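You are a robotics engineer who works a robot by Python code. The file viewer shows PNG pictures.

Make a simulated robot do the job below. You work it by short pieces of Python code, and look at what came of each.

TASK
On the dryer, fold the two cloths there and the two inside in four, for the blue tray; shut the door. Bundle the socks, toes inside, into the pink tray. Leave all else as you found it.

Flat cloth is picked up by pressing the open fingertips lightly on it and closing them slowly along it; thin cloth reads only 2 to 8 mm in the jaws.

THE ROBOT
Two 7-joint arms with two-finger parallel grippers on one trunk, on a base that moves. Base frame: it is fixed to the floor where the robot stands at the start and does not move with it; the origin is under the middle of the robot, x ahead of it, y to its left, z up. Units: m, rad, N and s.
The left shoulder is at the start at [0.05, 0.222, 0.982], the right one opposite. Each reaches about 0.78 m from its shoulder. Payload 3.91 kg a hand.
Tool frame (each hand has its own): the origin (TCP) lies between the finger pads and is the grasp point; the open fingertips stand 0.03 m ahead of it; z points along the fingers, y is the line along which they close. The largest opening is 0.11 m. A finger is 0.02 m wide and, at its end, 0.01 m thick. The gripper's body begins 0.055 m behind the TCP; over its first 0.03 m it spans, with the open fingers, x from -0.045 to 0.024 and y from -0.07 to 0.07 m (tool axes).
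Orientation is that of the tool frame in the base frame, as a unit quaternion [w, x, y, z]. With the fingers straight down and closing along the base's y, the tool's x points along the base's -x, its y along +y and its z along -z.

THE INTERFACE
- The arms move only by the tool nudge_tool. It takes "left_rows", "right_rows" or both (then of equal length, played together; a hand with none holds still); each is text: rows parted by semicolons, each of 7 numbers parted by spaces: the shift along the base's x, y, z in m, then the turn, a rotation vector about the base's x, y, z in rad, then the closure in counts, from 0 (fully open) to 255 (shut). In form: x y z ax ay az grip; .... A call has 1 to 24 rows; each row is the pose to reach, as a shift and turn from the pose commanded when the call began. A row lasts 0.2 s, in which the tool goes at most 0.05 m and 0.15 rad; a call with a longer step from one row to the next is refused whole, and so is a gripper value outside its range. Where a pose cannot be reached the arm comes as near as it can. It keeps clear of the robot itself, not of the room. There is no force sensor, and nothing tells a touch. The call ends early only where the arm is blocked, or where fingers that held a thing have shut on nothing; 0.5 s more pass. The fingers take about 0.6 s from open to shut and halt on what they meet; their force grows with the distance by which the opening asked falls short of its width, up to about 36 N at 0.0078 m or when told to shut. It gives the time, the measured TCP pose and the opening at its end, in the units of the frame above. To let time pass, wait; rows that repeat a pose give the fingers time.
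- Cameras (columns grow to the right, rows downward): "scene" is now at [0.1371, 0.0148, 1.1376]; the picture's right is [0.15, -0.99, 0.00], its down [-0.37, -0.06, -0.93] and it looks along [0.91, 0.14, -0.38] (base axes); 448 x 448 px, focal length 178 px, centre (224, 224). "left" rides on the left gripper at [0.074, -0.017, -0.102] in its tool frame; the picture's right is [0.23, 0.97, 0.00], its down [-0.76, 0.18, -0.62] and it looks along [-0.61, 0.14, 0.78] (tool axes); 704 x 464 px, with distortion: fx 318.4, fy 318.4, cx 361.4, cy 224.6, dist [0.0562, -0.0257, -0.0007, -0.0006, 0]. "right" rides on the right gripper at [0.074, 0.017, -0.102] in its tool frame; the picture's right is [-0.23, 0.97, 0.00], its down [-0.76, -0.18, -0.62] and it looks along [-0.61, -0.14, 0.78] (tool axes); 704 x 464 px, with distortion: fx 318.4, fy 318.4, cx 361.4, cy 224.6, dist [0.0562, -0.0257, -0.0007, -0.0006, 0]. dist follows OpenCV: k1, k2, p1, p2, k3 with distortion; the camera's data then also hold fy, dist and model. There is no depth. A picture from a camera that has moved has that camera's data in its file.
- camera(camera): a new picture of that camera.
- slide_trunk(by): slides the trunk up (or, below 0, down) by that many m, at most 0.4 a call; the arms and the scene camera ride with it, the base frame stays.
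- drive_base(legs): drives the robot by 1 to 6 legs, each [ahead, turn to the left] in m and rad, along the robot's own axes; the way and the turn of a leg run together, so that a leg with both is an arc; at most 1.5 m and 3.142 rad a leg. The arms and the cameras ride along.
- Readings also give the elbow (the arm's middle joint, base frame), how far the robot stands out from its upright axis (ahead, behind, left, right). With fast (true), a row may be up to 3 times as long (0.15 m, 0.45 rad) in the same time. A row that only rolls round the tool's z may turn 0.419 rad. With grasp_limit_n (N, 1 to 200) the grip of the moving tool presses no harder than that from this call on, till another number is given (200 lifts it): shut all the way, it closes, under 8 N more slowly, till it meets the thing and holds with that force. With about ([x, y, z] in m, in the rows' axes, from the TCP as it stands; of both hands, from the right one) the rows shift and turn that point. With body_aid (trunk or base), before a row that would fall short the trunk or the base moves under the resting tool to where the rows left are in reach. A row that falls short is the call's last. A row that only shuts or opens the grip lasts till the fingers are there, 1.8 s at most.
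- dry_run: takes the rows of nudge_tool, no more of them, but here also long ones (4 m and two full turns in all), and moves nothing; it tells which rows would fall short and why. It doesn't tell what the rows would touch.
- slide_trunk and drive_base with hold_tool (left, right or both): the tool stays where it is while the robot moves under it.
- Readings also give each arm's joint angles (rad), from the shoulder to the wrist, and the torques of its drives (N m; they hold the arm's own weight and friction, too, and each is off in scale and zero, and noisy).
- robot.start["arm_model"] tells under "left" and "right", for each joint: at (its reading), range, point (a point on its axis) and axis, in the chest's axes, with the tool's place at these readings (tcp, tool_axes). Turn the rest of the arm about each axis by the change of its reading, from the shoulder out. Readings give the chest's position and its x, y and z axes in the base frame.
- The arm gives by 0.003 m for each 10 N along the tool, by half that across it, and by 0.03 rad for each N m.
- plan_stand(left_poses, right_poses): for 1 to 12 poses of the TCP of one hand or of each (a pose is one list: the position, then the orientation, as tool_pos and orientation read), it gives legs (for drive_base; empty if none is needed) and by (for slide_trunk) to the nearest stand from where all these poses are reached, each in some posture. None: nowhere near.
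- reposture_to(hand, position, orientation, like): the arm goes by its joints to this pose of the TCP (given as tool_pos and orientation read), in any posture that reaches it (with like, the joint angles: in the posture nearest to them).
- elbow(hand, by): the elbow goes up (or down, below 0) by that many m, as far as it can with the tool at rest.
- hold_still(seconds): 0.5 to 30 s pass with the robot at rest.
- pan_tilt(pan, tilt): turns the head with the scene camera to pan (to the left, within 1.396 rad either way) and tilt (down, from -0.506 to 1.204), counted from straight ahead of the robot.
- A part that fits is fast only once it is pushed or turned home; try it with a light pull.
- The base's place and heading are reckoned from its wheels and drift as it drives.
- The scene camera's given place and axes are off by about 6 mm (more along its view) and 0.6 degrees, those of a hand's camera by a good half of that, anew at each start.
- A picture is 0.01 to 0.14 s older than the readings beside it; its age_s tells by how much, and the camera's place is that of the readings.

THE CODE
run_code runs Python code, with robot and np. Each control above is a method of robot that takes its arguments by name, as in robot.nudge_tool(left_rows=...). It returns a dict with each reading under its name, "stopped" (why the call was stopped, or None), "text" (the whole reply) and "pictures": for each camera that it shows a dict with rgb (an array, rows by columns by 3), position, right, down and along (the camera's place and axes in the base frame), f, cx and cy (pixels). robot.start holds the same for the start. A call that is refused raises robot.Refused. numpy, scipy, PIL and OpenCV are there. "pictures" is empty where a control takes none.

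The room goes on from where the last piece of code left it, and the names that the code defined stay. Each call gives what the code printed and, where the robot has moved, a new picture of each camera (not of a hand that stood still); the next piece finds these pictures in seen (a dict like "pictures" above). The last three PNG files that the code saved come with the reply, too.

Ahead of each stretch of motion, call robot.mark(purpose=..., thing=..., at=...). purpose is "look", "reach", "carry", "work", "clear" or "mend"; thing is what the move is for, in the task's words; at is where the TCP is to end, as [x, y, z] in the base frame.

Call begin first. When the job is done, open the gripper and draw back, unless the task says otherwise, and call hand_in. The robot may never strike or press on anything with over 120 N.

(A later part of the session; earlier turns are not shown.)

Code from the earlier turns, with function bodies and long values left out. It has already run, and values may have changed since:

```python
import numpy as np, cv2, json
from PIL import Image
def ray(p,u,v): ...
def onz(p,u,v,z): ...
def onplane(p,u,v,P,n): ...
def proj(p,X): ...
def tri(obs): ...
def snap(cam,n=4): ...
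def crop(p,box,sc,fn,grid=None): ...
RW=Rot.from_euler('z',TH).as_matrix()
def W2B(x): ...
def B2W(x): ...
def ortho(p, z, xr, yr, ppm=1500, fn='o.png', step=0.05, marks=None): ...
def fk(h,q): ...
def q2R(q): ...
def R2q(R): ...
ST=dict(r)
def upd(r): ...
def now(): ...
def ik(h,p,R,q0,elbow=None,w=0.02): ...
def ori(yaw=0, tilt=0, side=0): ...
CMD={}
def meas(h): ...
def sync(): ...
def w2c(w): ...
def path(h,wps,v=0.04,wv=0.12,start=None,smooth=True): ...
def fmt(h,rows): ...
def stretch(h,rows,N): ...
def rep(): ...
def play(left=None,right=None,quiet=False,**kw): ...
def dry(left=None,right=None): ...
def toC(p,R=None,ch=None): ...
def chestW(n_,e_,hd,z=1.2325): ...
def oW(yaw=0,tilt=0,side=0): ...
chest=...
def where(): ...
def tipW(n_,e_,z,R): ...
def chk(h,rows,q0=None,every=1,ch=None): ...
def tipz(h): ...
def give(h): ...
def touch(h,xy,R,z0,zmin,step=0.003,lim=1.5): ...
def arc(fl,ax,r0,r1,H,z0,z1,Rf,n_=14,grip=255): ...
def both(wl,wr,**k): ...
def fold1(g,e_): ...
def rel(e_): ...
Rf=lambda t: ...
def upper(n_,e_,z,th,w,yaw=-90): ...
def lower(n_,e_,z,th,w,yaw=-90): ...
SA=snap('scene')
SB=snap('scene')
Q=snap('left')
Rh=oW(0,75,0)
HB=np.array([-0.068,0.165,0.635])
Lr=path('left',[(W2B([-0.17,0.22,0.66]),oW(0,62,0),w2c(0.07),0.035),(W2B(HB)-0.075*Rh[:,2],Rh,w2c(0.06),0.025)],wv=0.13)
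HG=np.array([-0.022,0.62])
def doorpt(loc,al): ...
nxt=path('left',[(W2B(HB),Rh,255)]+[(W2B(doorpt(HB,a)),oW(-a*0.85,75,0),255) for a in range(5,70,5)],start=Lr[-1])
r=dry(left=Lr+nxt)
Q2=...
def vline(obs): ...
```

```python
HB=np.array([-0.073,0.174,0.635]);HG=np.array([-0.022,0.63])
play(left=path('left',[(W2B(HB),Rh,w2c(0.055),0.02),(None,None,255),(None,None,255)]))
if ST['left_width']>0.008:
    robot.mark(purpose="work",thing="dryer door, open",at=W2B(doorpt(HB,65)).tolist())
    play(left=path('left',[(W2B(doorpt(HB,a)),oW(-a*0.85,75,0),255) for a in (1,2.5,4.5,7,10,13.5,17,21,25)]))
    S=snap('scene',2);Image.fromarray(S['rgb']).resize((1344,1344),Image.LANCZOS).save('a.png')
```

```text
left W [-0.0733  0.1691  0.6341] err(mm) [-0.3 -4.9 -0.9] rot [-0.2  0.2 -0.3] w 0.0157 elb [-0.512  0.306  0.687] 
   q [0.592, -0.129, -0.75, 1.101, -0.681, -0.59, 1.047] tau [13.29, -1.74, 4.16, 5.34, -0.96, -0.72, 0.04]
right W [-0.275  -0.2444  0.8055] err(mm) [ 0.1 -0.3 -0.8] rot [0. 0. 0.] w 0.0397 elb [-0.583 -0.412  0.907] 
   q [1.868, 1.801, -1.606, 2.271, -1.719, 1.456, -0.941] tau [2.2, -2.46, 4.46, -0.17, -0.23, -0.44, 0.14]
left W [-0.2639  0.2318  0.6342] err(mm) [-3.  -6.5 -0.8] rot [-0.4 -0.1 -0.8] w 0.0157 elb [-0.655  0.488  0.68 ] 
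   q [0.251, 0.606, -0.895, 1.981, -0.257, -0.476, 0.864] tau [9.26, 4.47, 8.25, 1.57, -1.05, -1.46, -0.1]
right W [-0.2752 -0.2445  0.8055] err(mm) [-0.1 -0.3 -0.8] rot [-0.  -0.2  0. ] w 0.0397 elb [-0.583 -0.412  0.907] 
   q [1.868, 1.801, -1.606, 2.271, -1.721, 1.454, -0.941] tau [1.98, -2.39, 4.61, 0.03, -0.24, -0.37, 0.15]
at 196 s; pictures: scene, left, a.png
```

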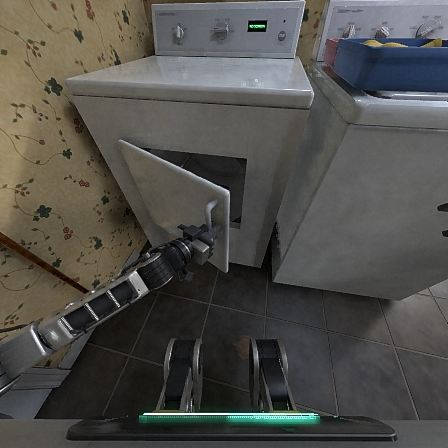

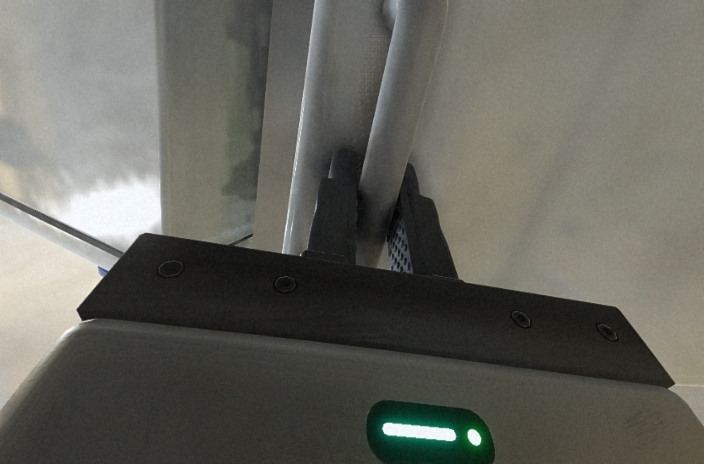

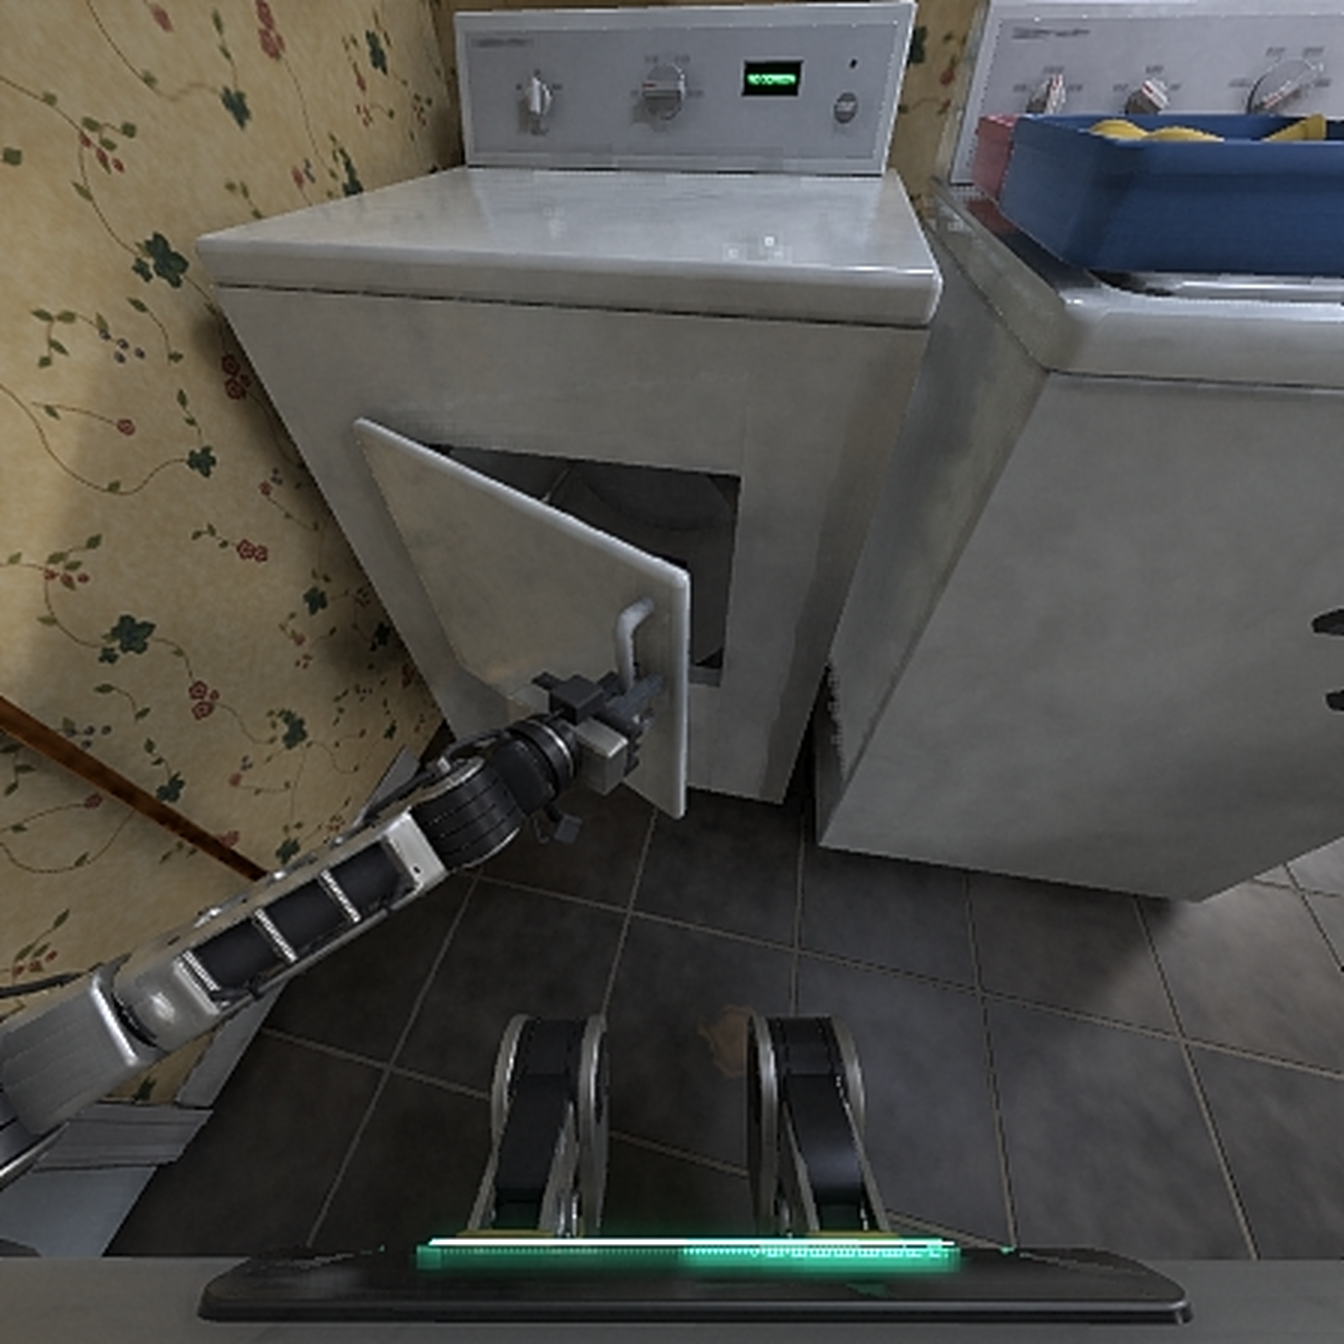

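```python
HB=np.array([-0.073,0.167,0.635]);HG=np.array([-0.027,0.625])
yaws=lambda a: np.interp(a,[25,45,92],[-21.25,-24,-4])
tl=lambda a: np.interp(a,[25,92],[75,70])
rows=path('left',[(W2B(doorpt(HB,a)),oW(yaws(a),tl(a),0),255) for a in np.arange(28,61,4)])
nxt=path('left',[(W2B(doorpt(HB,a)),oW(yaws(a),tl(a),0),255) for a in np.arange(64,93,4)],start=rows[-1])
chk('left',rows+nxt,every=2);r=dry(left=rows+nxt)
if 'every row' in r['text']:
    play(left=rows,grasp_limit_n=15)
    S=snap('scene',2);Image.fromarray(S['rgb']).resize((1344,1344),Image.LANCZOS).save('a.png')
```

```text
0 [-0.283  0.242  0.635] [ 0.2   0.66 -0.87  2.05 -0.27 -0.49  0.88] err 0.0000 0.000 elb [-0.67  0.5   0.69]
2 [-0.333  0.282  0.635] [-0.    0.85 -0.75  2.18 -0.32 -0.39  0.95] err 0.0000 0.000 elb [-0.73  0.53  0.72]
4 [-0.378  0.327  0.635] [-0.33  0.99 -0.46  2.25 -0.39 -0.21  1.04] err 0.0000 0.000 elb [-0.78  0.55  0.76]
6 [-0.416  0.379  0.635] [-0.73  0.98 -0.05  2.26 -0.41 -0.04  1.07] err 0.0000 0.000 elb [-0.84  0.54  0.79]
8 [-0.447  0.436  0.635] [-1.    0.92  0.26  2.22 -0.39  0.14  1.09] err 0.0000 0.000 elb [-0.88  0.52  0.81]
10 [-0.469  0.496  0.635] [-1.12  0.87  0.46  2.12 -0.35  0.29  1.12] err 0.0000 0.000 elb [-0.9   0.51  0.83]
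12 [-0.483  0.559  0.635] [-1.14  0.86  0.58  1.97 -0.36  0.42  1.21] err 0.0000 0.000 elb [-0.9   0.51  0.83]
14 [-0.487  0.623  0.635] [-1.11  0.91  0.64  1.79 -0.32  0.52  1.25] err 0.0000 0.000 elb [-0.89  0.52  0.83]
16 [-0.483  0.687  0.635] [-1.03  1.    0.63  1.57 -0.28  0.6   1.28] err 0.0000 0.000 elb [-0.87  0.54  0.83]
every row is in reach
left W [-0.4472  0.4352  0.6344] err(mm) [-0.6 -0.6 -0.6] rot [-0.1 -0.4 -0.4] w 0.0159 elb [-0.881  0.522  0.809] 
   q [-0.997, 0.909, 0.258, 2.215, -0.403, 0.15, 1.093] tau [-1.0, 3.06, 3.95, 3.16, 0.19, 0.14, 0.06]
right W [-0.2751 -0.2443  0.8057] err(mm) [-0.  -0.1 -0.6] rot [-0.  -0.2  0. ] w 0.0397 elb [-0.583 -0.412  0.907] 
   q [1.868, 1.801, -1.606, 2.271, -1.721, 1.454, -0.941] tau [2.02, -2.8, 4.55, -0.15, -0.27, -0.4, 0.16]
at 198 s; pictures: scene, left, a.png
```

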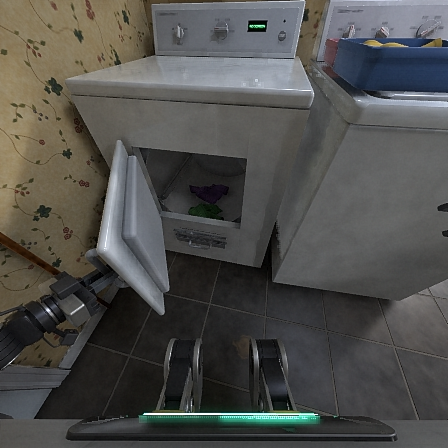

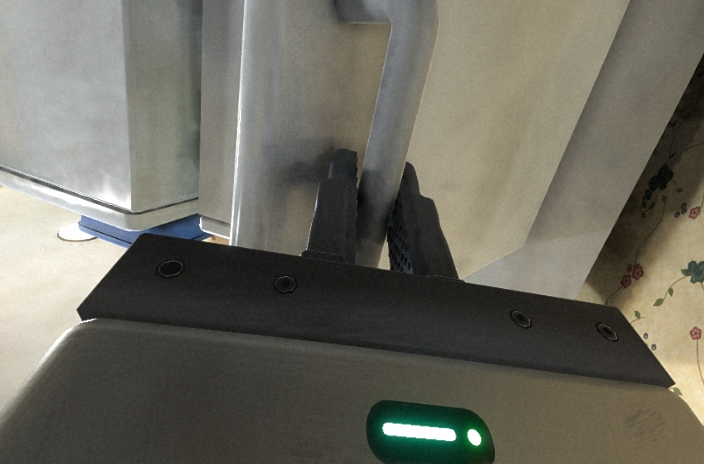

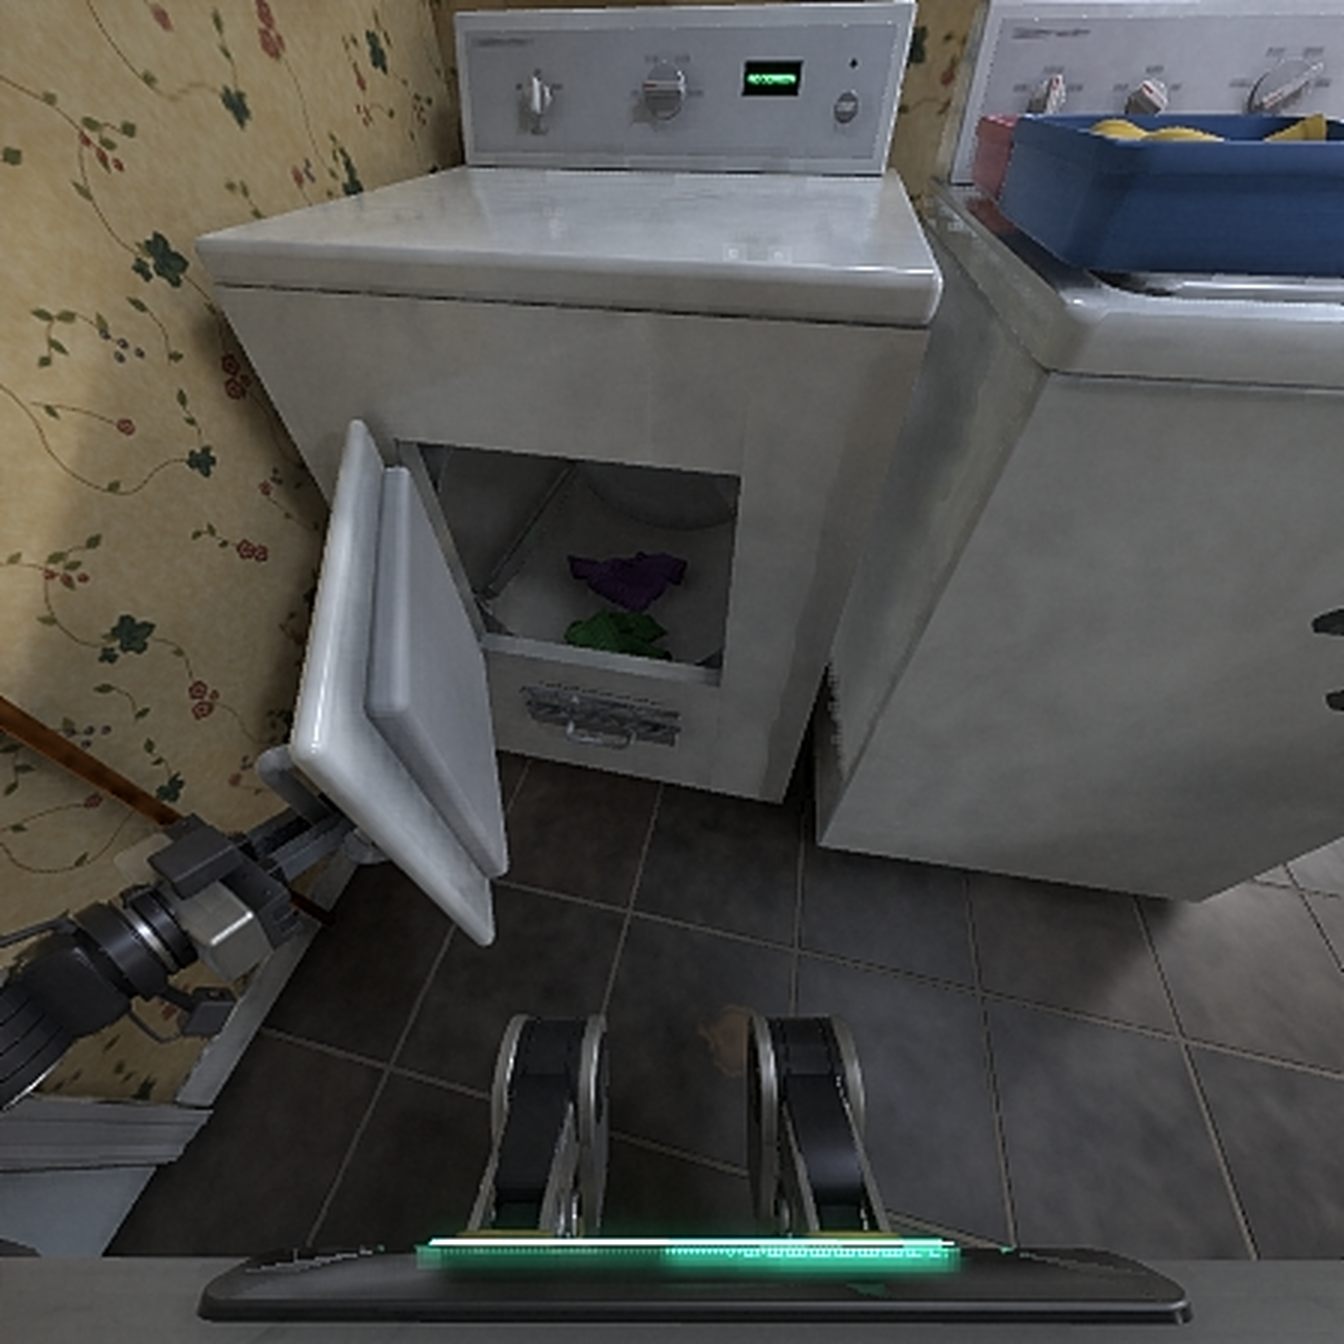

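```python
play(left=nxt)
p,R=CMD['left']
Rb1=oW(-4,62,0);Rb2=oW(0,45,0);Rb3=oW(0,40,0)
back=path('left',[(None,None,w2c(0.036),0.04,2),(W2B([-0.555,0.69,0.66]),Rb1,w2c(0.036),0.02),(W2B([-0.575,0.60,0.70]),Rb2,w2c(0.05),0.03),(W2B([-0.56,0.47,0.70]),Rb3,w2c(0.07),0.035),(W2B([-0.40,0.40,0.66]),oW(0,50,0),w2c(0.07),0.035)])
chk('left',back,every=2);r=dry(left=back)
S=snap('scene',6);
im=S['rgb'].astype(float)/255;S_b=dict(S);S_b['rgb']=(np.clip(im*2.2,0,1)**0.9*255).astype(np.uint8);crop(S_b,(120,135,260,240),9,'a.png')
```

```text
left W [-0.4824  0.6873  0.6343] err(mm) [ 0.7  0.3 -0.7] rot [-0.1 -0.5 -0.6] w 0.0159 elb [-0.869  0.532  0.805] 
   q [-0.911, 0.922, 0.641, 1.564, -0.511, 0.651, 1.429] tau [-1.3, 5.49, 5.03, 2.48, 0.28, -0.14, 0.05]
right W [-0.2751 -0.2443  0.8056] err(mm) [-0.  -0.1 -0.7] rot [0. 0. 0.] w 0.0397 elb [-0.582 -0.412  0.907] 
   q [1.869, 1.801, -1.604, 2.271, -1.719, 1.457, -0.941] tau [2.29, -2.92, 4.57, -0.29, -0.26, -0.44, 0.15]
0 [-0.483  0.687  0.635] [-0.93  0.92  0.65  1.58 -0.51  0.64  1.44] err 0.0000 0.000 elb [-0.87  0.53  0.81]
2 [-0.501  0.688  0.641] [-1.03  0.91  0.73  1.61 -0.53  0.65  1.48] err 0.0000 0.000 elb [-0.88  0.53  0.82]
4 [-0.537  0.689  0.654] [-1.14  0.85  0.88  1.66 -0.66  0.72  1.6 ] err 0.0000 0.000 elb [-0.9   0.51  0.83]
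6 [-0.56   0.668  0.67 ] [-1.14  0.71  1.02  1.83 -1.03  0.81  1.94] err 0.0000 0.000 elb [-0.93  0.48  0.82]
8 [-0.57   0.622  0.69 ] [-1.14  0.58  1.14  2.1  -1.39  0.93  2.33] err 0.0000 0.000 elb [-0.94  0.45  0.81]
10 [-0.571  0.568  0.7  ] [-1.14  0.49  1.16  2.35 -1.6   1.02  2.59] err 0.0000 0.000 elb [-0.95  0.42  0.81]
12 [-0.564  0.503  0.7  ] [-1.11  0.43  1.08  2.5  -1.71  1.08  2.7 ] err 0.0121 0.056 elb [-0.95  0.41  0.8 ]
13 [-0.56  0.47  0.7 ] [-1.02  0.39  1.03  2.5  -1.71  1.18  2.67] err 0.0286 0.132 elb [-0.94  0.4   0.77]
14 [-0.533  0.458  0.693] [-0.8   0.35  0.9   2.5  -1.86  1.29  2.72] err 0.0309 0.138 elb [-0.9   0.39  0.72]
15 [-0.507  0.447  0.687] [-0.56  0.21  0.78  2.5  -2.05  1.46  2.69] err 0.0313 0.131 elb [-0.85  0.36  0.67]
16 [-0.48   0.435  0.68 ] [-0.33 -0.02  0.72  2.5  -2.28  1.63  2.57] err 0.0294 0.111 elb [-0.78  0.31  0.64]
17 [-0.453  0.423  0.673] [-0.16 -0.27  0.69  2.5  -2.53  1.71  2.39] err 0.0246 0.078 elb [-0.71  0.25  0.63]
18 [-0.427  0.412  0.667] [-0.14 -0.39  0.59  2.5  -2.7   1.63  2.34] err 0.0158 0.039 elb [-0.7   0.21  0.64]
19 [-0.4   0.4   0.66] [-0.2  -0.39  0.42  2.5  -2.81  1.5   2.42] err 0.0021 0.004 elb [-0.71  0.21  0.65]
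left hand would fall short: row 13, 14, 15, 16, 17, 18, 19, 20 (row 13: joint 4 at its end (1 is at the shoulder); short by 0.02 m and 0.017 rad; another posture of the arm reaches the last pose; with body_aid the robot looks for a place from which the rows are in reach)
at 200 s; pictures: scene, left, a.png
```

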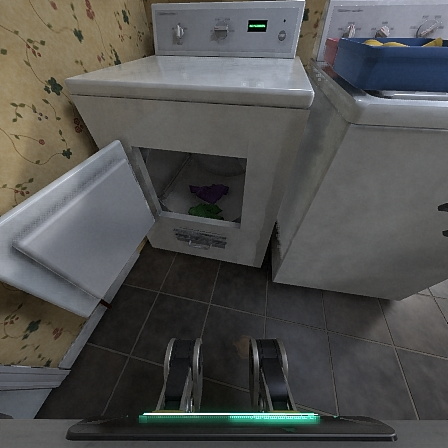

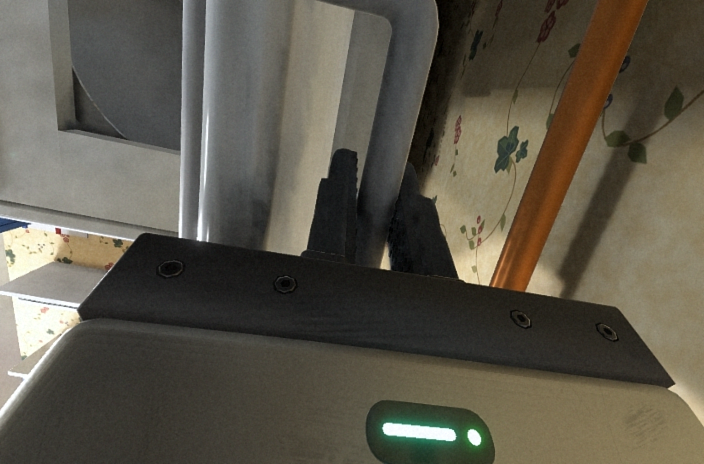

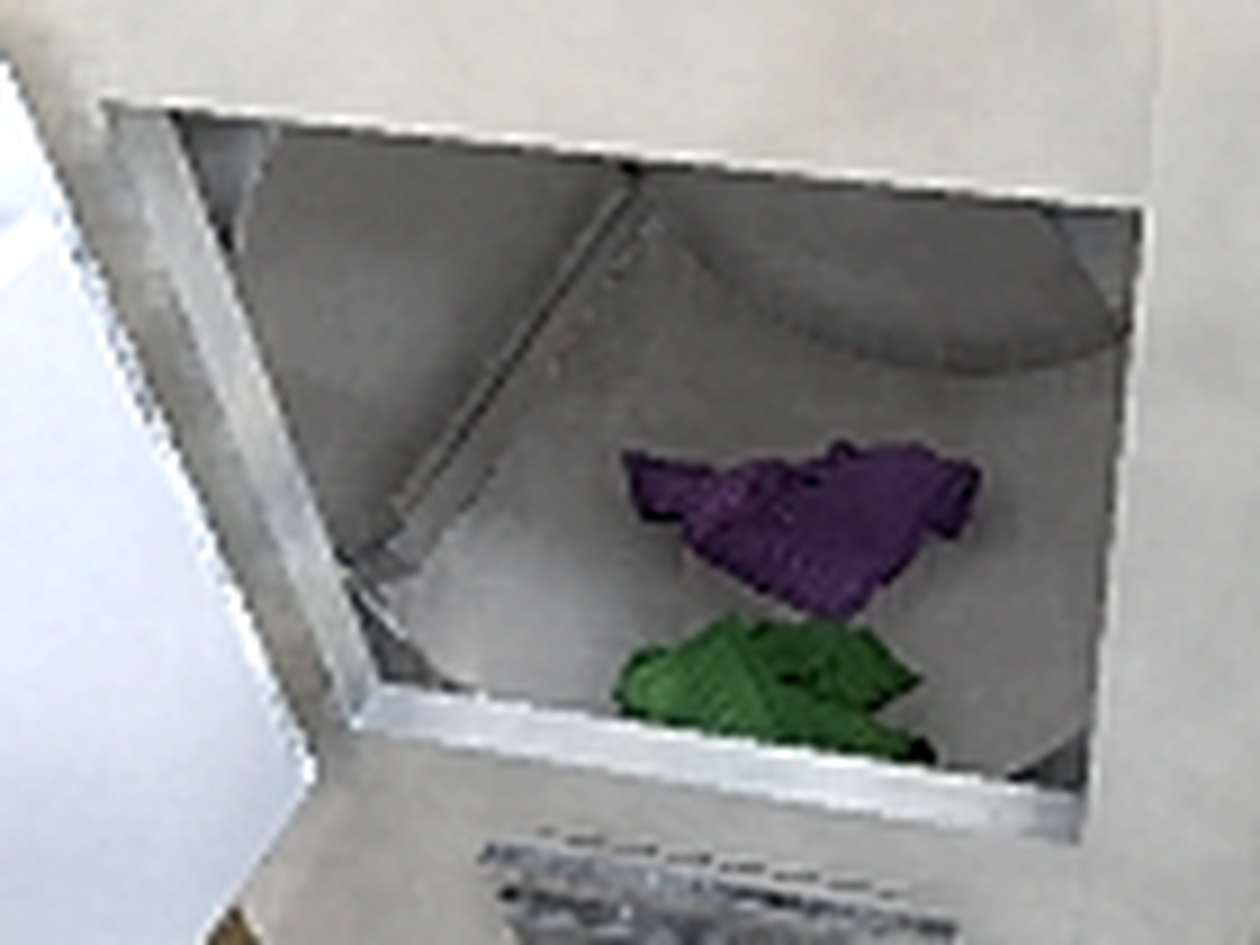

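```python
SD=S
def c9(u,v): return (120+u/9,135+v/9)
for nm,uv in dict(TL=(100,103),TR=(1143,210),BL=(355,725),BR=(1078,838)).items(): print(nm,B2W(onplane(S,*c9(*uv),W2B([-0.003,0,0]),RW[:,0])))
print('sill inner',B2W(onz(S,*c9(700,735),0.37)))
for z in (0.24,0.27,0.30):
    print(z,'back',B2W(onz(S,*c9(960,375),z)),'purple',[B2W(onz(S,*c9(*uv),z+0.01)).round(3) for uv in ((840,618),(625,455),(980,470),(810,500))],'green',[B2W(onz(S,*c9(*uv),z+0.02)).round(3) for uv in ((740,620),(615,695),(920,680),(770,700))])
Rb1=oW(-4,72,0);Rb2=oW(0,72,0)
back=path('left',[(None,None,w2c(0.036),0.04,2),(W2B([-0.556,0.688,0.63]),Rb1,w2c(0.036),0.02),(W2B([-0.565,0.62,0.615]),Rb2,w2c(0.036),0.025),(W2B([-0.555,0.53,0.60]),Rb2,w2c(0.04),0.03),(W2B([-0.47,0.45,0.60]),Rb2,w2c(0.06),0.035),(W2B([-0.37,0.35,0.62]),oW(0,60,0),w2c(0.07),0.035)])
chk('left',back,every=2);r=dry(left=back)
```

```text
TL [-0.003   0.6024  0.7216]
TR [-0.003   0.162   0.7246]
BL [-0.003   0.5974  0.3462]
BR [-0.003   0.162   0.3522]
sill inner [0.0119 0.3842 0.37  ]
0.24 back [0.5832 0.3496 0.24  ] purple [array([0.252, 0.369, 0.25 ]), array([0.402, 0.587, 0.25 ]), array([0.444, 0.304, 0.25 ]), array([0.378, 0.427, 0.25 ])] green [array([0.224, 0.435, 0.26 ]), array([0.133, 0.497, 0.26 ]), array([0.192, 0.297, 0.26 ]), array([0.151, 0.392, 0.26 ])]
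0.27 back [0.5394 0.3408 0.27  ] purple [array([0.22, 0.36, 0.28]), array([0.365, 0.569, 0.28 ]), array([0.405, 0.297, 0.28 ]), array([0.342, 0.415, 0.28 ])] green [array([0.193, 0.423, 0.29 ]), array([0.106, 0.482, 0.29 ]), array([0.162, 0.29 , 0.29 ]), array([0.123, 0.381, 0.29 ])]
0.3 back [0.4956 0.332  0.3   ] purple [array([0.188, 0.35 , 0.31 ]), array([0.327, 0.551, 0.31 ]), array([0.366, 0.29 , 0.31 ]), array([0.305, 0.403, 0.31 ])] green [array([0.162, 0.411, 0.32 ]), array([0.078, 0.467, 0.32 ]), array([0.132, 0.283, 0.32 ]), array([0.095, 0.371, 0.32 ])]
0 [-0.483  0.687  0.635] [-0.93  0.92  0.65  1.58 -0.51  0.64  1.44] err 0.0000 0.000 elb [-0.87  0.53  0.81]
2 [-0.501  0.687  0.634] [-0.96  0.88  0.69  1.57 -0.51  0.68  1.42] err 0.0000 0.000 elb [-0.88  0.52  0.81]
4 [-0.538  0.688  0.631] [-1.    0.8   0.75  1.55 -0.5   0.78  1.37] err 0.0000 0.000 elb [-0.9  0.5  0.8]
6 [-0.559  0.665  0.625] [-1.05  0.7   0.77  1.64 -0.51  0.77  1.33] err 0.0000 0.000 elb [-0.92  0.48  0.8 ]
8 [-0.565  0.62   0.615] [-1.1   0.57  0.73  1.81 -0.55  0.65  1.3 ] err 0.0000 0.000 elb [-0.94  0.44  0.8 ]
10 [-0.56   0.575  0.607] [-1.12  0.49  0.66  1.94 -0.59  0.56  1.27] err 0.0000 0.000 elb [-0.95  0.42  0.8 ]
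12 [-0.555  0.53   0.6  ] [-1.14  0.42  0.57  2.04 -0.64  0.48  1.22] err 0.0000 0.000 elb [-0.95  0.4   0.79]
14 [-0.513  0.49   0.6  ] [-1.08  0.47  0.41  2.15 -0.7   0.26  1.24] err 0.0000 0.000 elb [-0.94  0.41  0.78]
16 [-0.47  0.45  0.6 ] [-0.97  0.57  0.2   2.22 -0.73  0.01  1.23] err 0.0000 0.000 elb [-0.92  0.44  0.77]
18 [-0.43   0.41   0.608] [-0.78  0.81 -0.09  2.32 -0.56 -0.39  1.15] err 0.0000 0.000 elb [-0.87  0.5   0.76]
20 [-0.39   0.37   0.616] [-0.43  0.83 -0.38  2.35 -0.32 -0.71  0.96] err 0.0000 0.000 elb [-0.81  0.52  0.73]
21 [-0.37  0.35  0.62] [-0.27  0.77 -0.49  2.35 -0.22 -0.85  0.86] err 0.0000 0.000 elb [-0.78  0.51  0.71]
every row is in reach
at 200 s; pictures: scene
```

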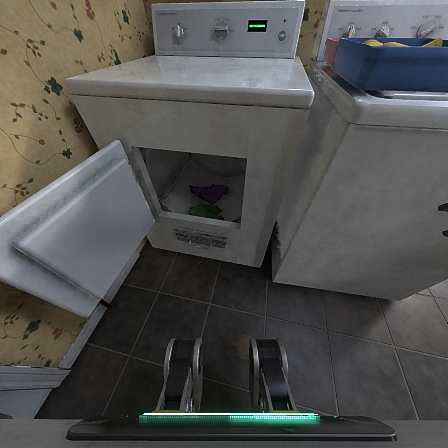

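```python
robot.mark(purpose="clear",thing="dryer door handle",at=W2B([-0.37,0.35,0.62]).tolist())
c,Rc=chest()
Rr=path('right',[(c+Rc@np.array([0.2,-0.47,-0.25]),Rc@ori(-100,0,10),None,0.03),(c+Rc@np.array([0.03,-0.42,-0.42]),Rc@ori(-100,0,0),None,0.03)])
chk('right',Rr,every=3);r=dry(back,Rr)
if 'every row' in r['text']:
    play(back,Rr,grasp_limit_n=200);print(ST['stands out'])
    SE=snap('scene',2);Image.fromarray(SE['rgb']).resize((1344,1344),Image.LANCZOS).save('a.png')
```

```text
0 [-0.293 -0.256  0.787] [ 1.85  1.87 -1.63  2.3  -1.72  1.44 -0.98] err 0.0000 0.000 elb [-0.6  -0.41  0.9 ]
3 [-0.347 -0.291  0.729] [ 1.77  2.09 -1.74  2.33 -1.76  1.38 -1.14] err 0.0000 0.000 elb [-0.67 -0.4   0.89]
6 [-0.401 -0.325  0.672] [ 1.69  2.24 -1.88  2.3  -1.82  1.29 -1.31] err 0.0000 0.000 elb [-0.71 -0.39  0.9 ]
9 [-0.46  -0.321  0.615] [ 1.63  2.37 -2.1   2.34 -1.98  1.15 -1.35] err 0.0000 0.000 elb [-0.75 -0.37  0.9 ]
12 [-0.519 -0.317  0.558] [ 1.62  2.46 -2.35  2.3  -2.17  1.01 -1.38] err 0.0000 0.000 elb [-0.77 -0.36  0.9 ]
15 [-0.578 -0.313  0.502] [ 1.67  2.56 -2.56  2.19 -2.28  0.93 -1.48] err 0.0059 0.017 elb [-0.8  -0.34  0.88]
every row is in reach
left W [-0.3703  0.3491  0.6186] err(mm) [-0.3 -0.9 -1.4] rot [ 0.1 -0.  -0.2] w 0.071 elb [-0.759  0.532  0.723] 
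   q [-0.169, 0.876, -0.621, 2.342, -0.288, -0.876, 1.021] tau [2.94, 4.34, 3.37, 5.22, -0.69, 0.4, -0.04]
right W [-0.5781 -0.3123  0.5012] err(mm) [-0.6  0.4 -0.4] rot [-0.2 -0.4  0.1] w 0.0397 elb [-0.663 -0.405  0.952] 
   q [1.206, 2.042, -2.567, 2.185, -2.627, 0.499, -0.691] tau [-2.57, 3.49, 1.81, 3.16, 0.06, 0.02, 0.09]
[0.41, 0.29, 0.51, 0.56]
at 205 s; pictures: scene, right, left, a.png
```

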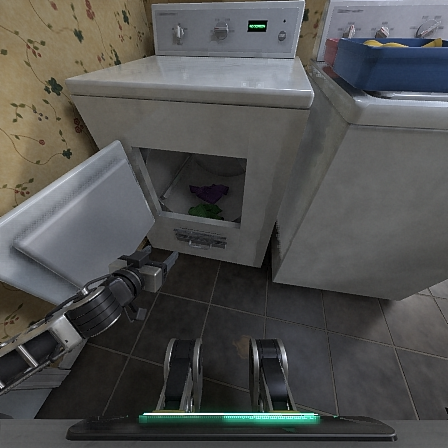

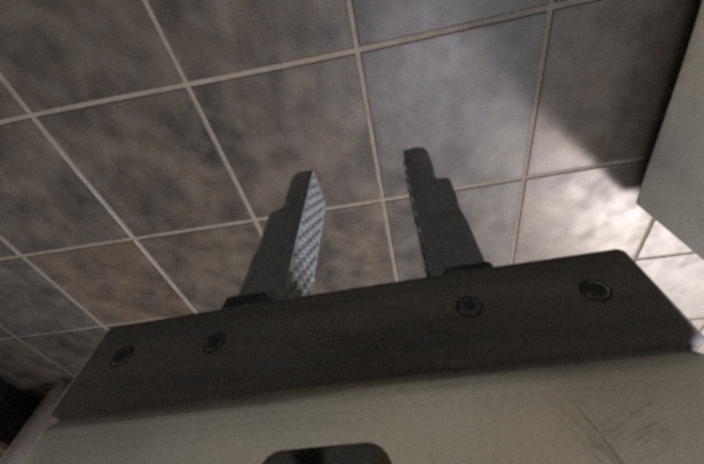

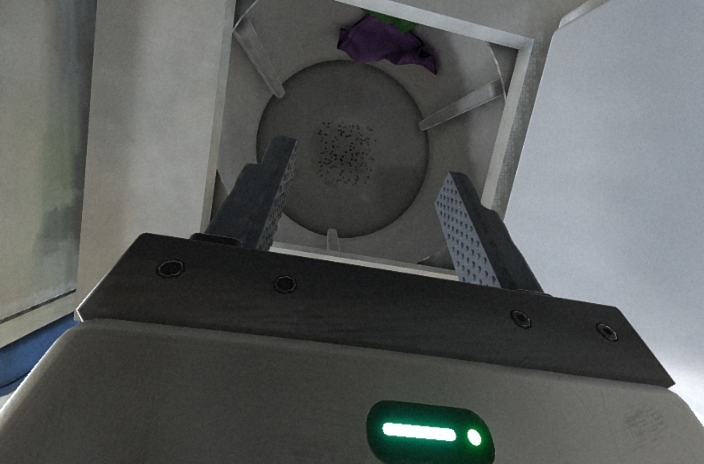

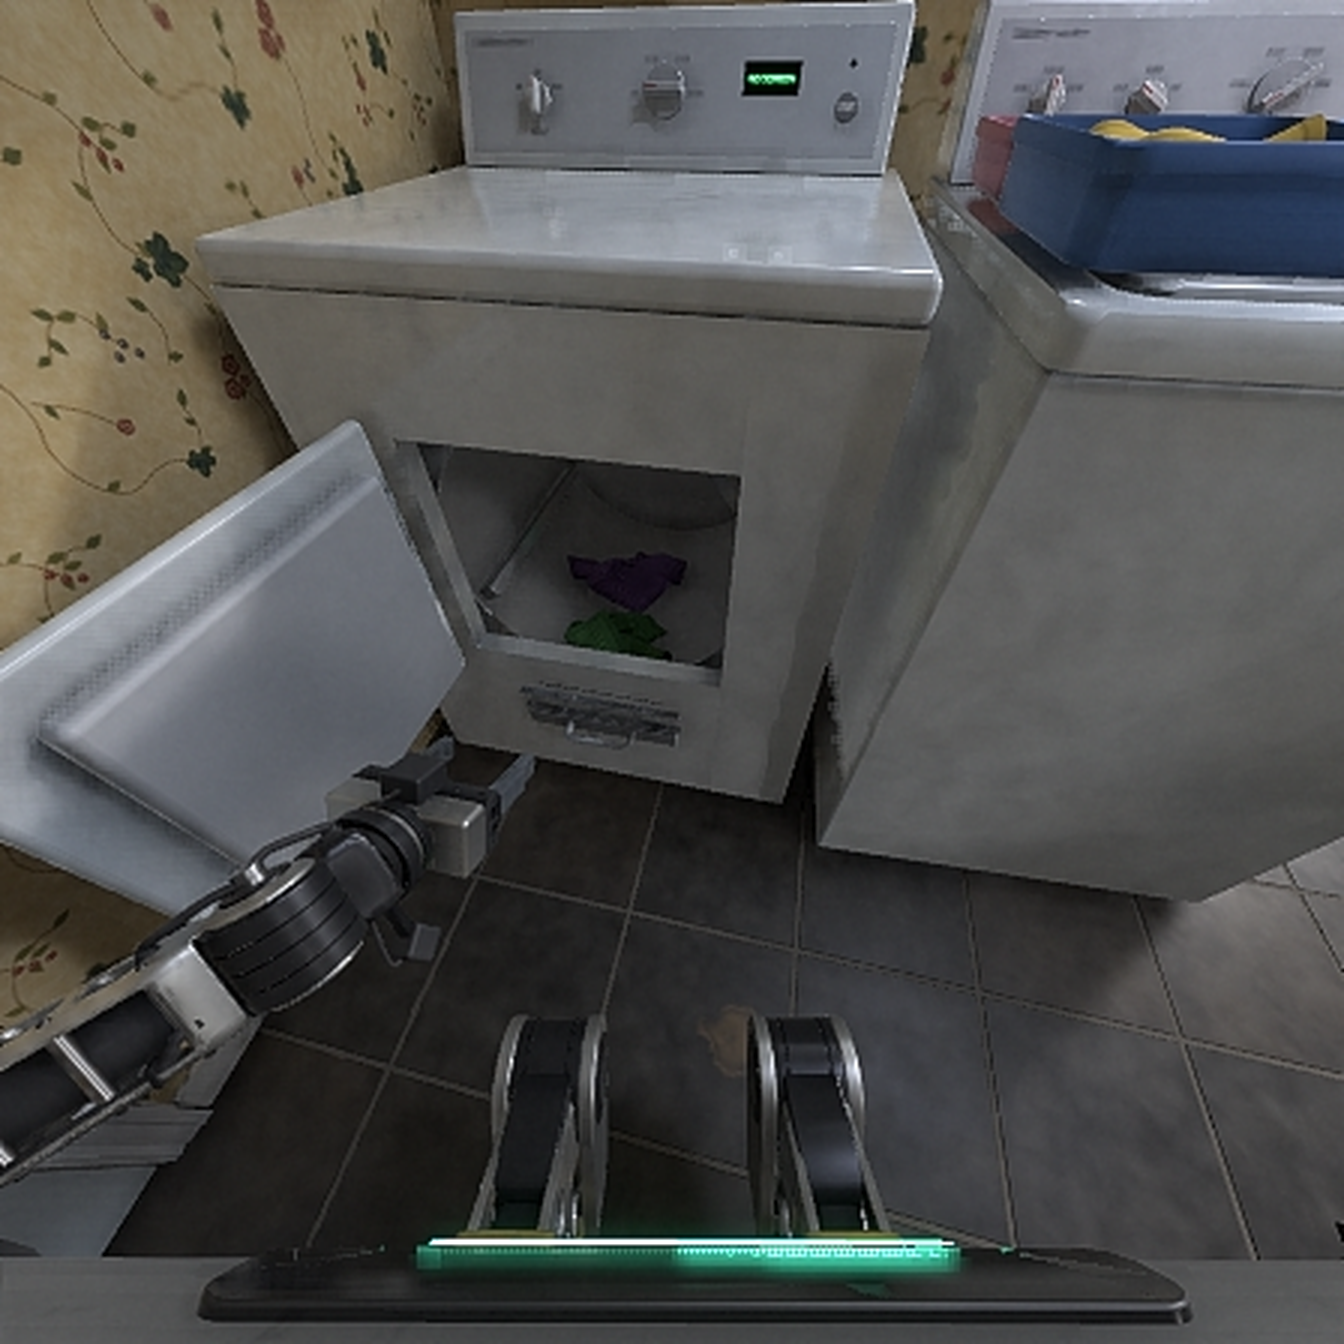

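```python
robot.mark(purpose="reach",thing="green cloth in the dryer",at=W2B([0.13,0.38,0.33]).tolist())
r=upd(robot.elbow(hand='left',by=-0.10));print(r['stopped'],ST['stands out'],B2W(ST['left_elbow']),ST['left_joint angles'])
print(ST['trunk travel left (down, up)'])
r=upd(robot.slide_trunk(by=-0.15));print(r['stopped'],ST['stands out']);sync();where();rep()
SE=snap('scene',4);Image.fromarray(SE['rgb']).resize((1344,1344),Image.LANCZOS).save('a.png')
```

```text
None [0.41, 0.29, 0.29, 0.56] [-0.8136  0.313   0.648 ] [-0.475, 0.066, -0.045, 2.344, 0.199, -0.829, -0.176]
[-0.164, 0.319]
None [0.41, 0.29, 0.29, 0.56]
base [-0.6961  0.0898  0.    ] 12.449293706940015 chest z 0.8141
left W [-0.3698  0.3497  0.5126] err(mm) [0. 0. 0.] rot [0. 0. 0.] w 0.071 elb [-0.813  0.31   0.54 ] 
   q [-0.471, 0.059, -0.044, 2.347, 0.201, -0.834, -0.183] tau [0.66, 0.16, 0.19, 5.54, 0.03, 0.71, -0.24]
right W [-0.5778 -0.313   0.3943] err(mm) [0. 0. 0.] rot [0. 0. 0.] w 0.0397 elb [-0.663 -0.405  0.845] 
   q [1.196, 2.044, -2.553, 2.189, -2.62, 0.499, -0.698] tau [-2.02, 3.32, 1.44, 2.76, -0.09, -0.18, 0.17]
at 209 s; pictures: scene, right, left, a.png
```

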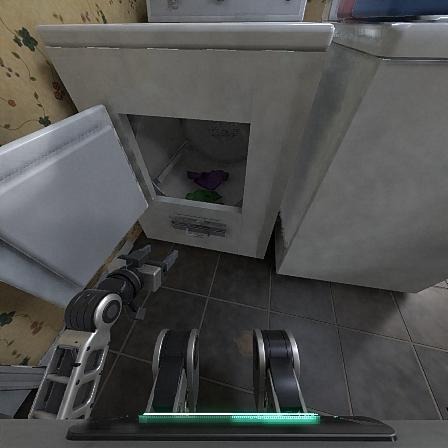

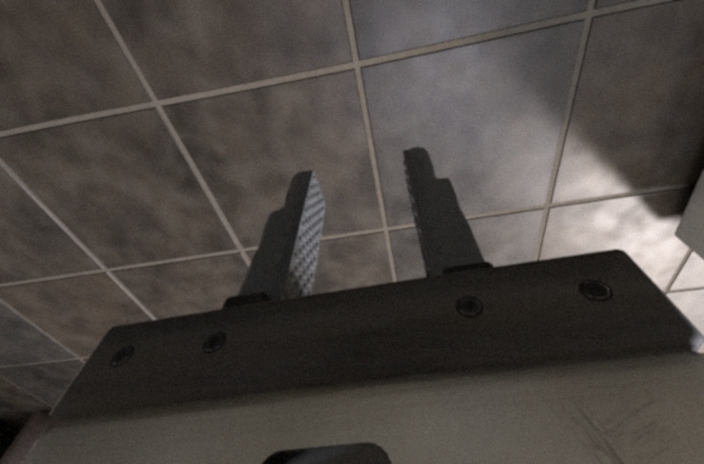

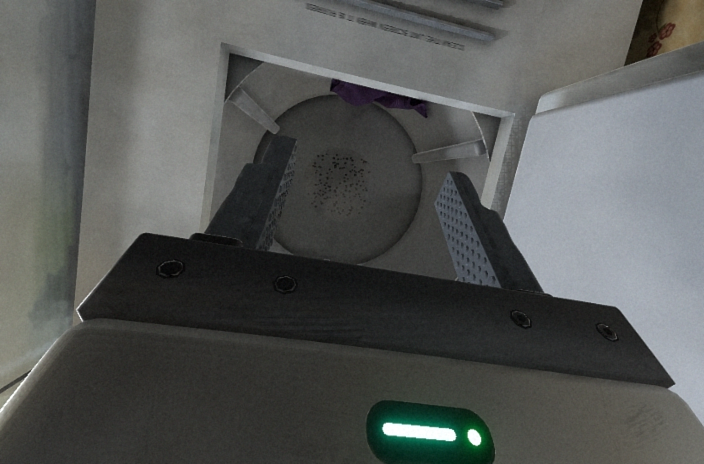

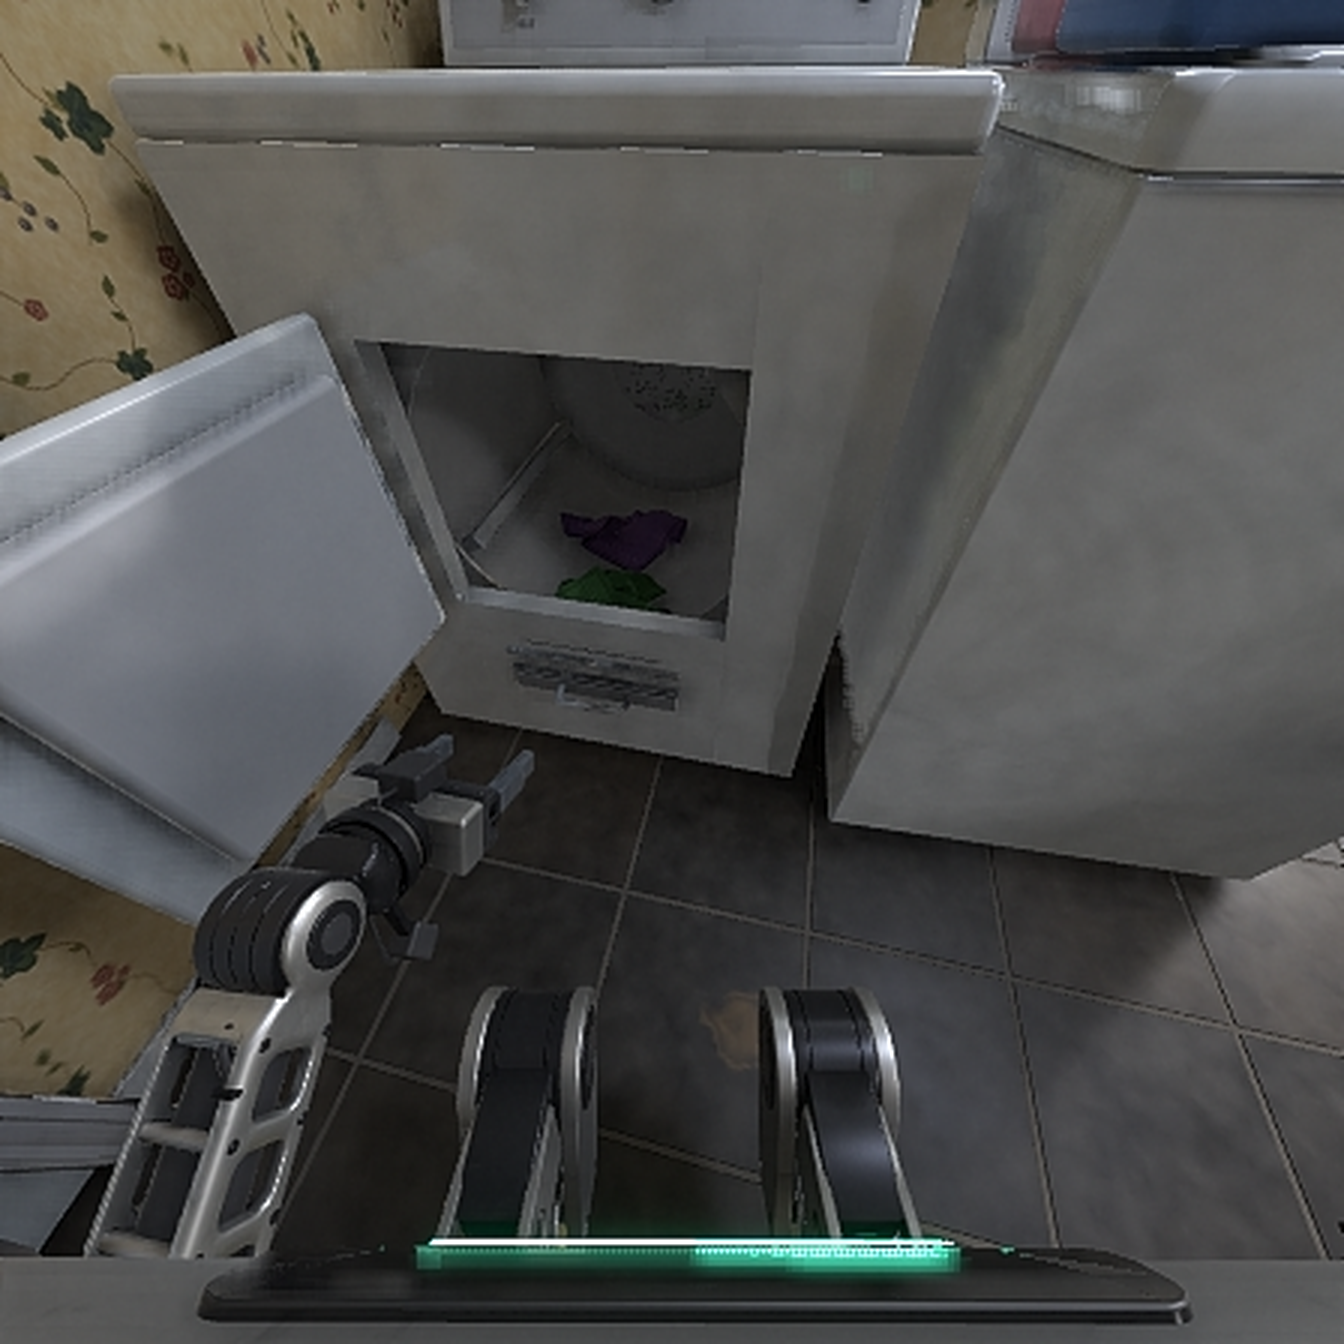

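```python
print(r['text'][-420:])
def bright(p,k=2.2):
    q=dict(p);q['rgb']=(np.clip(p['rgb'].astype(float)/255*k,0,1)**0.9*255).astype(np.uint8);return q
crop(bright(SE),(170,155,250,215),14,'a.png');crop(bright(SD),(170,170,250,230),14,'b.png')
Q=snap('left',4);crop(bright(Q),(310,60,450,130),8,'c.png')
```

```text
044, -2.553, 2.189, -2.62, 0.499, -0.698]
right_joint torques: [-2.02, 3.32, 1.44, 2.76, -0.09, -0.18, 0.17]
right_elbow: [0.121, -0.315, 0.845]
trunk travel left (down, up): [-0.057, 0.426]
robot x, y, heading: [0.3914, 0.1009, -0.425]
stands out: [0.41, 0.29, 0.29, 0.56]
chest position: [0.3923, 0.1021, 0.8141]
chest axes: [[0.9098, -0.4151, 0.0], [0.4151, 0.9098, 0.0], [0.0, 0.0, 1.0]]
head pan, tilt: [0.0, 0.852]
at 209 s; pictures: a.png, b.png, c.png
```

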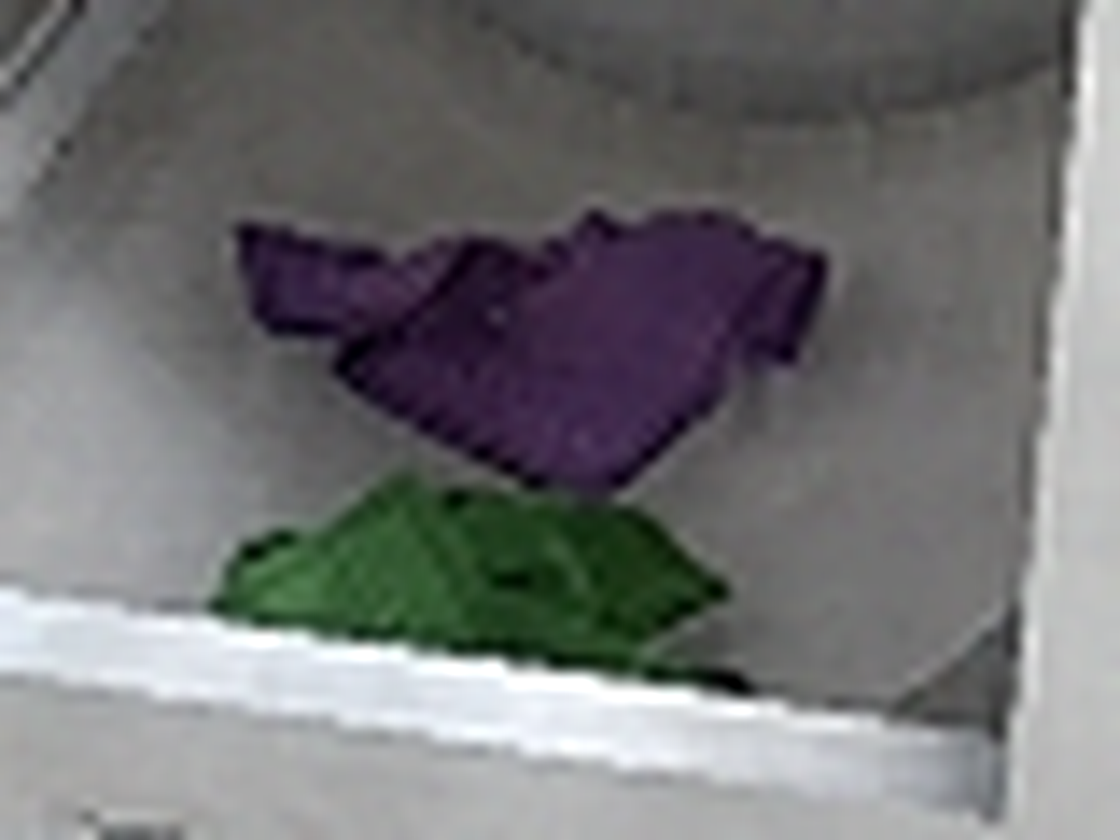

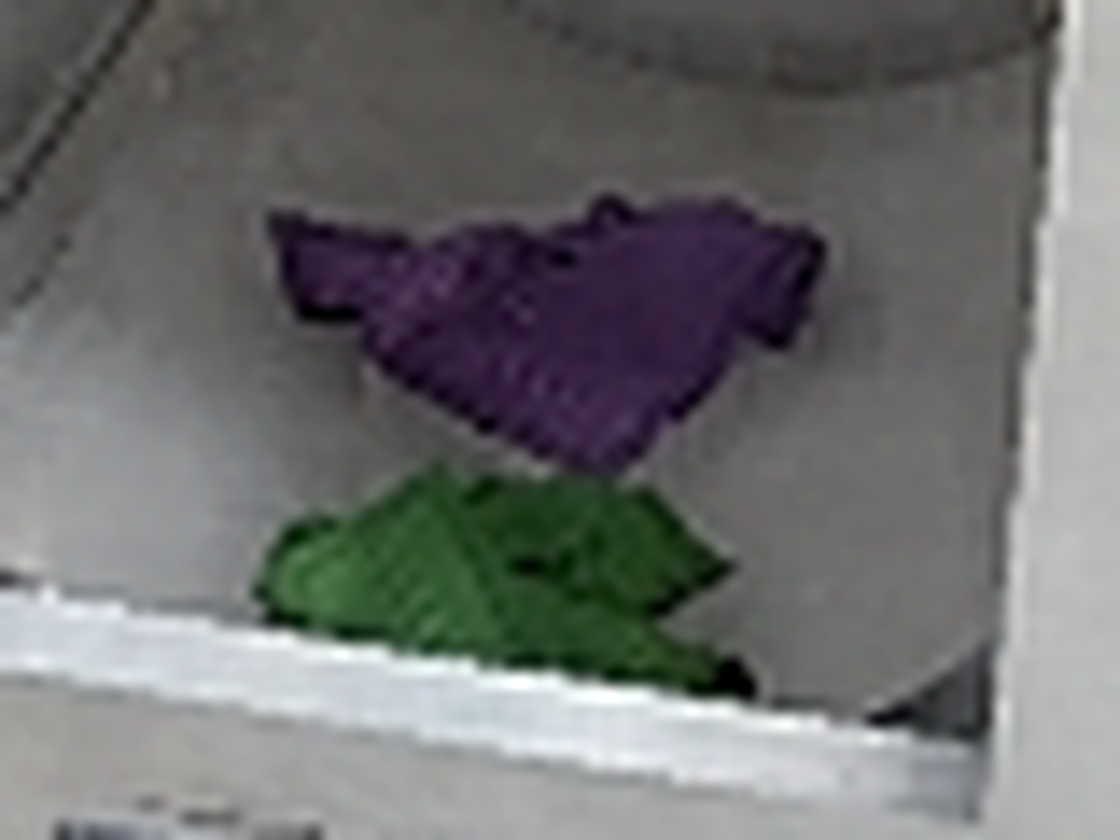

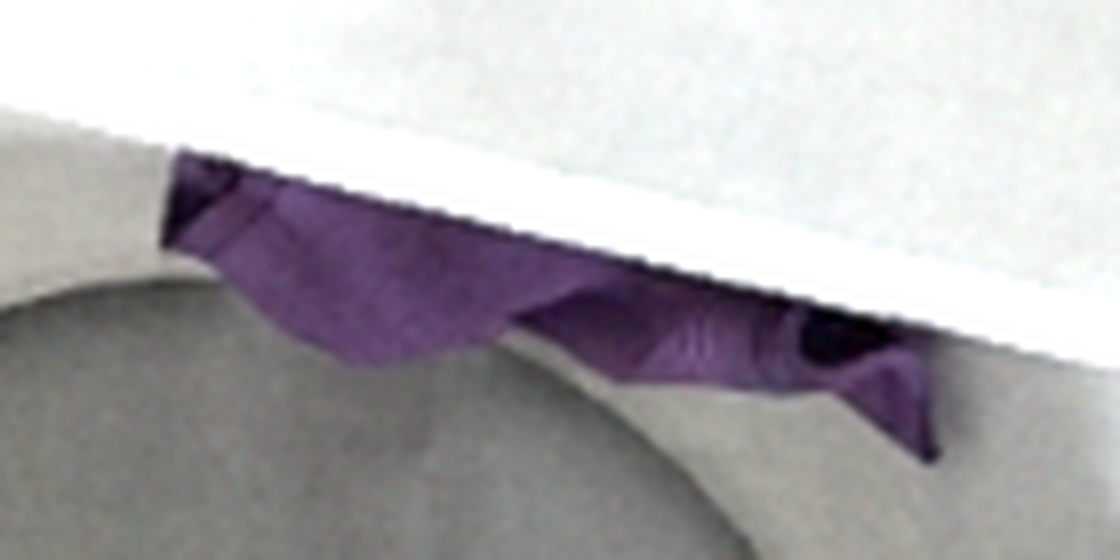

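```python
QA=Q
r=upd(robot.drive_base(legs=[[0.368,0.0]]));print(r['stopped']);sync();where();rep()
SF=snap('scene',6);Image.fromarray(bright(SF,1.5)['rgb']).resize((1344,1344),Image.LANCZOS).save('a.png')
QB=snap('left',4);Image.fromarray(bright(QB,1.5)['rgb']).resize((1408,928),Image.LANCZOS).save('b.png')
```

```text
None
base [-0.3334  0.1713  0.    ] 11.819040132296108 chest z 0.8145
left W [-0.0027  0.4267  0.5112] err(mm) [0. 0. 0.] rot [0. 0. 0.] w 0.071 elb [-0.448  0.402  0.542] 
   q [-0.471, 0.101, -0.063, 2.342, 0.18, -0.82, -0.127] tau [0.81, 0.42, -0.05, 5.94, -0.03, 0.76, -0.13]
right W [-0.2138 -0.235   0.3938] err(mm) [0. 0. 0.] rot [0. 0. 0.] w 0.0397 elb [-0.299 -0.327  0.844] 
   q [1.199, 2.042, -2.559, 2.187, -2.621, 0.499, -0.695] tau [-1.93, 4.17, 1.57, 3.01, -0.08, -0.17, 0.13]
at 212 s; pictures: scene, right, left, a.png, b.png
```

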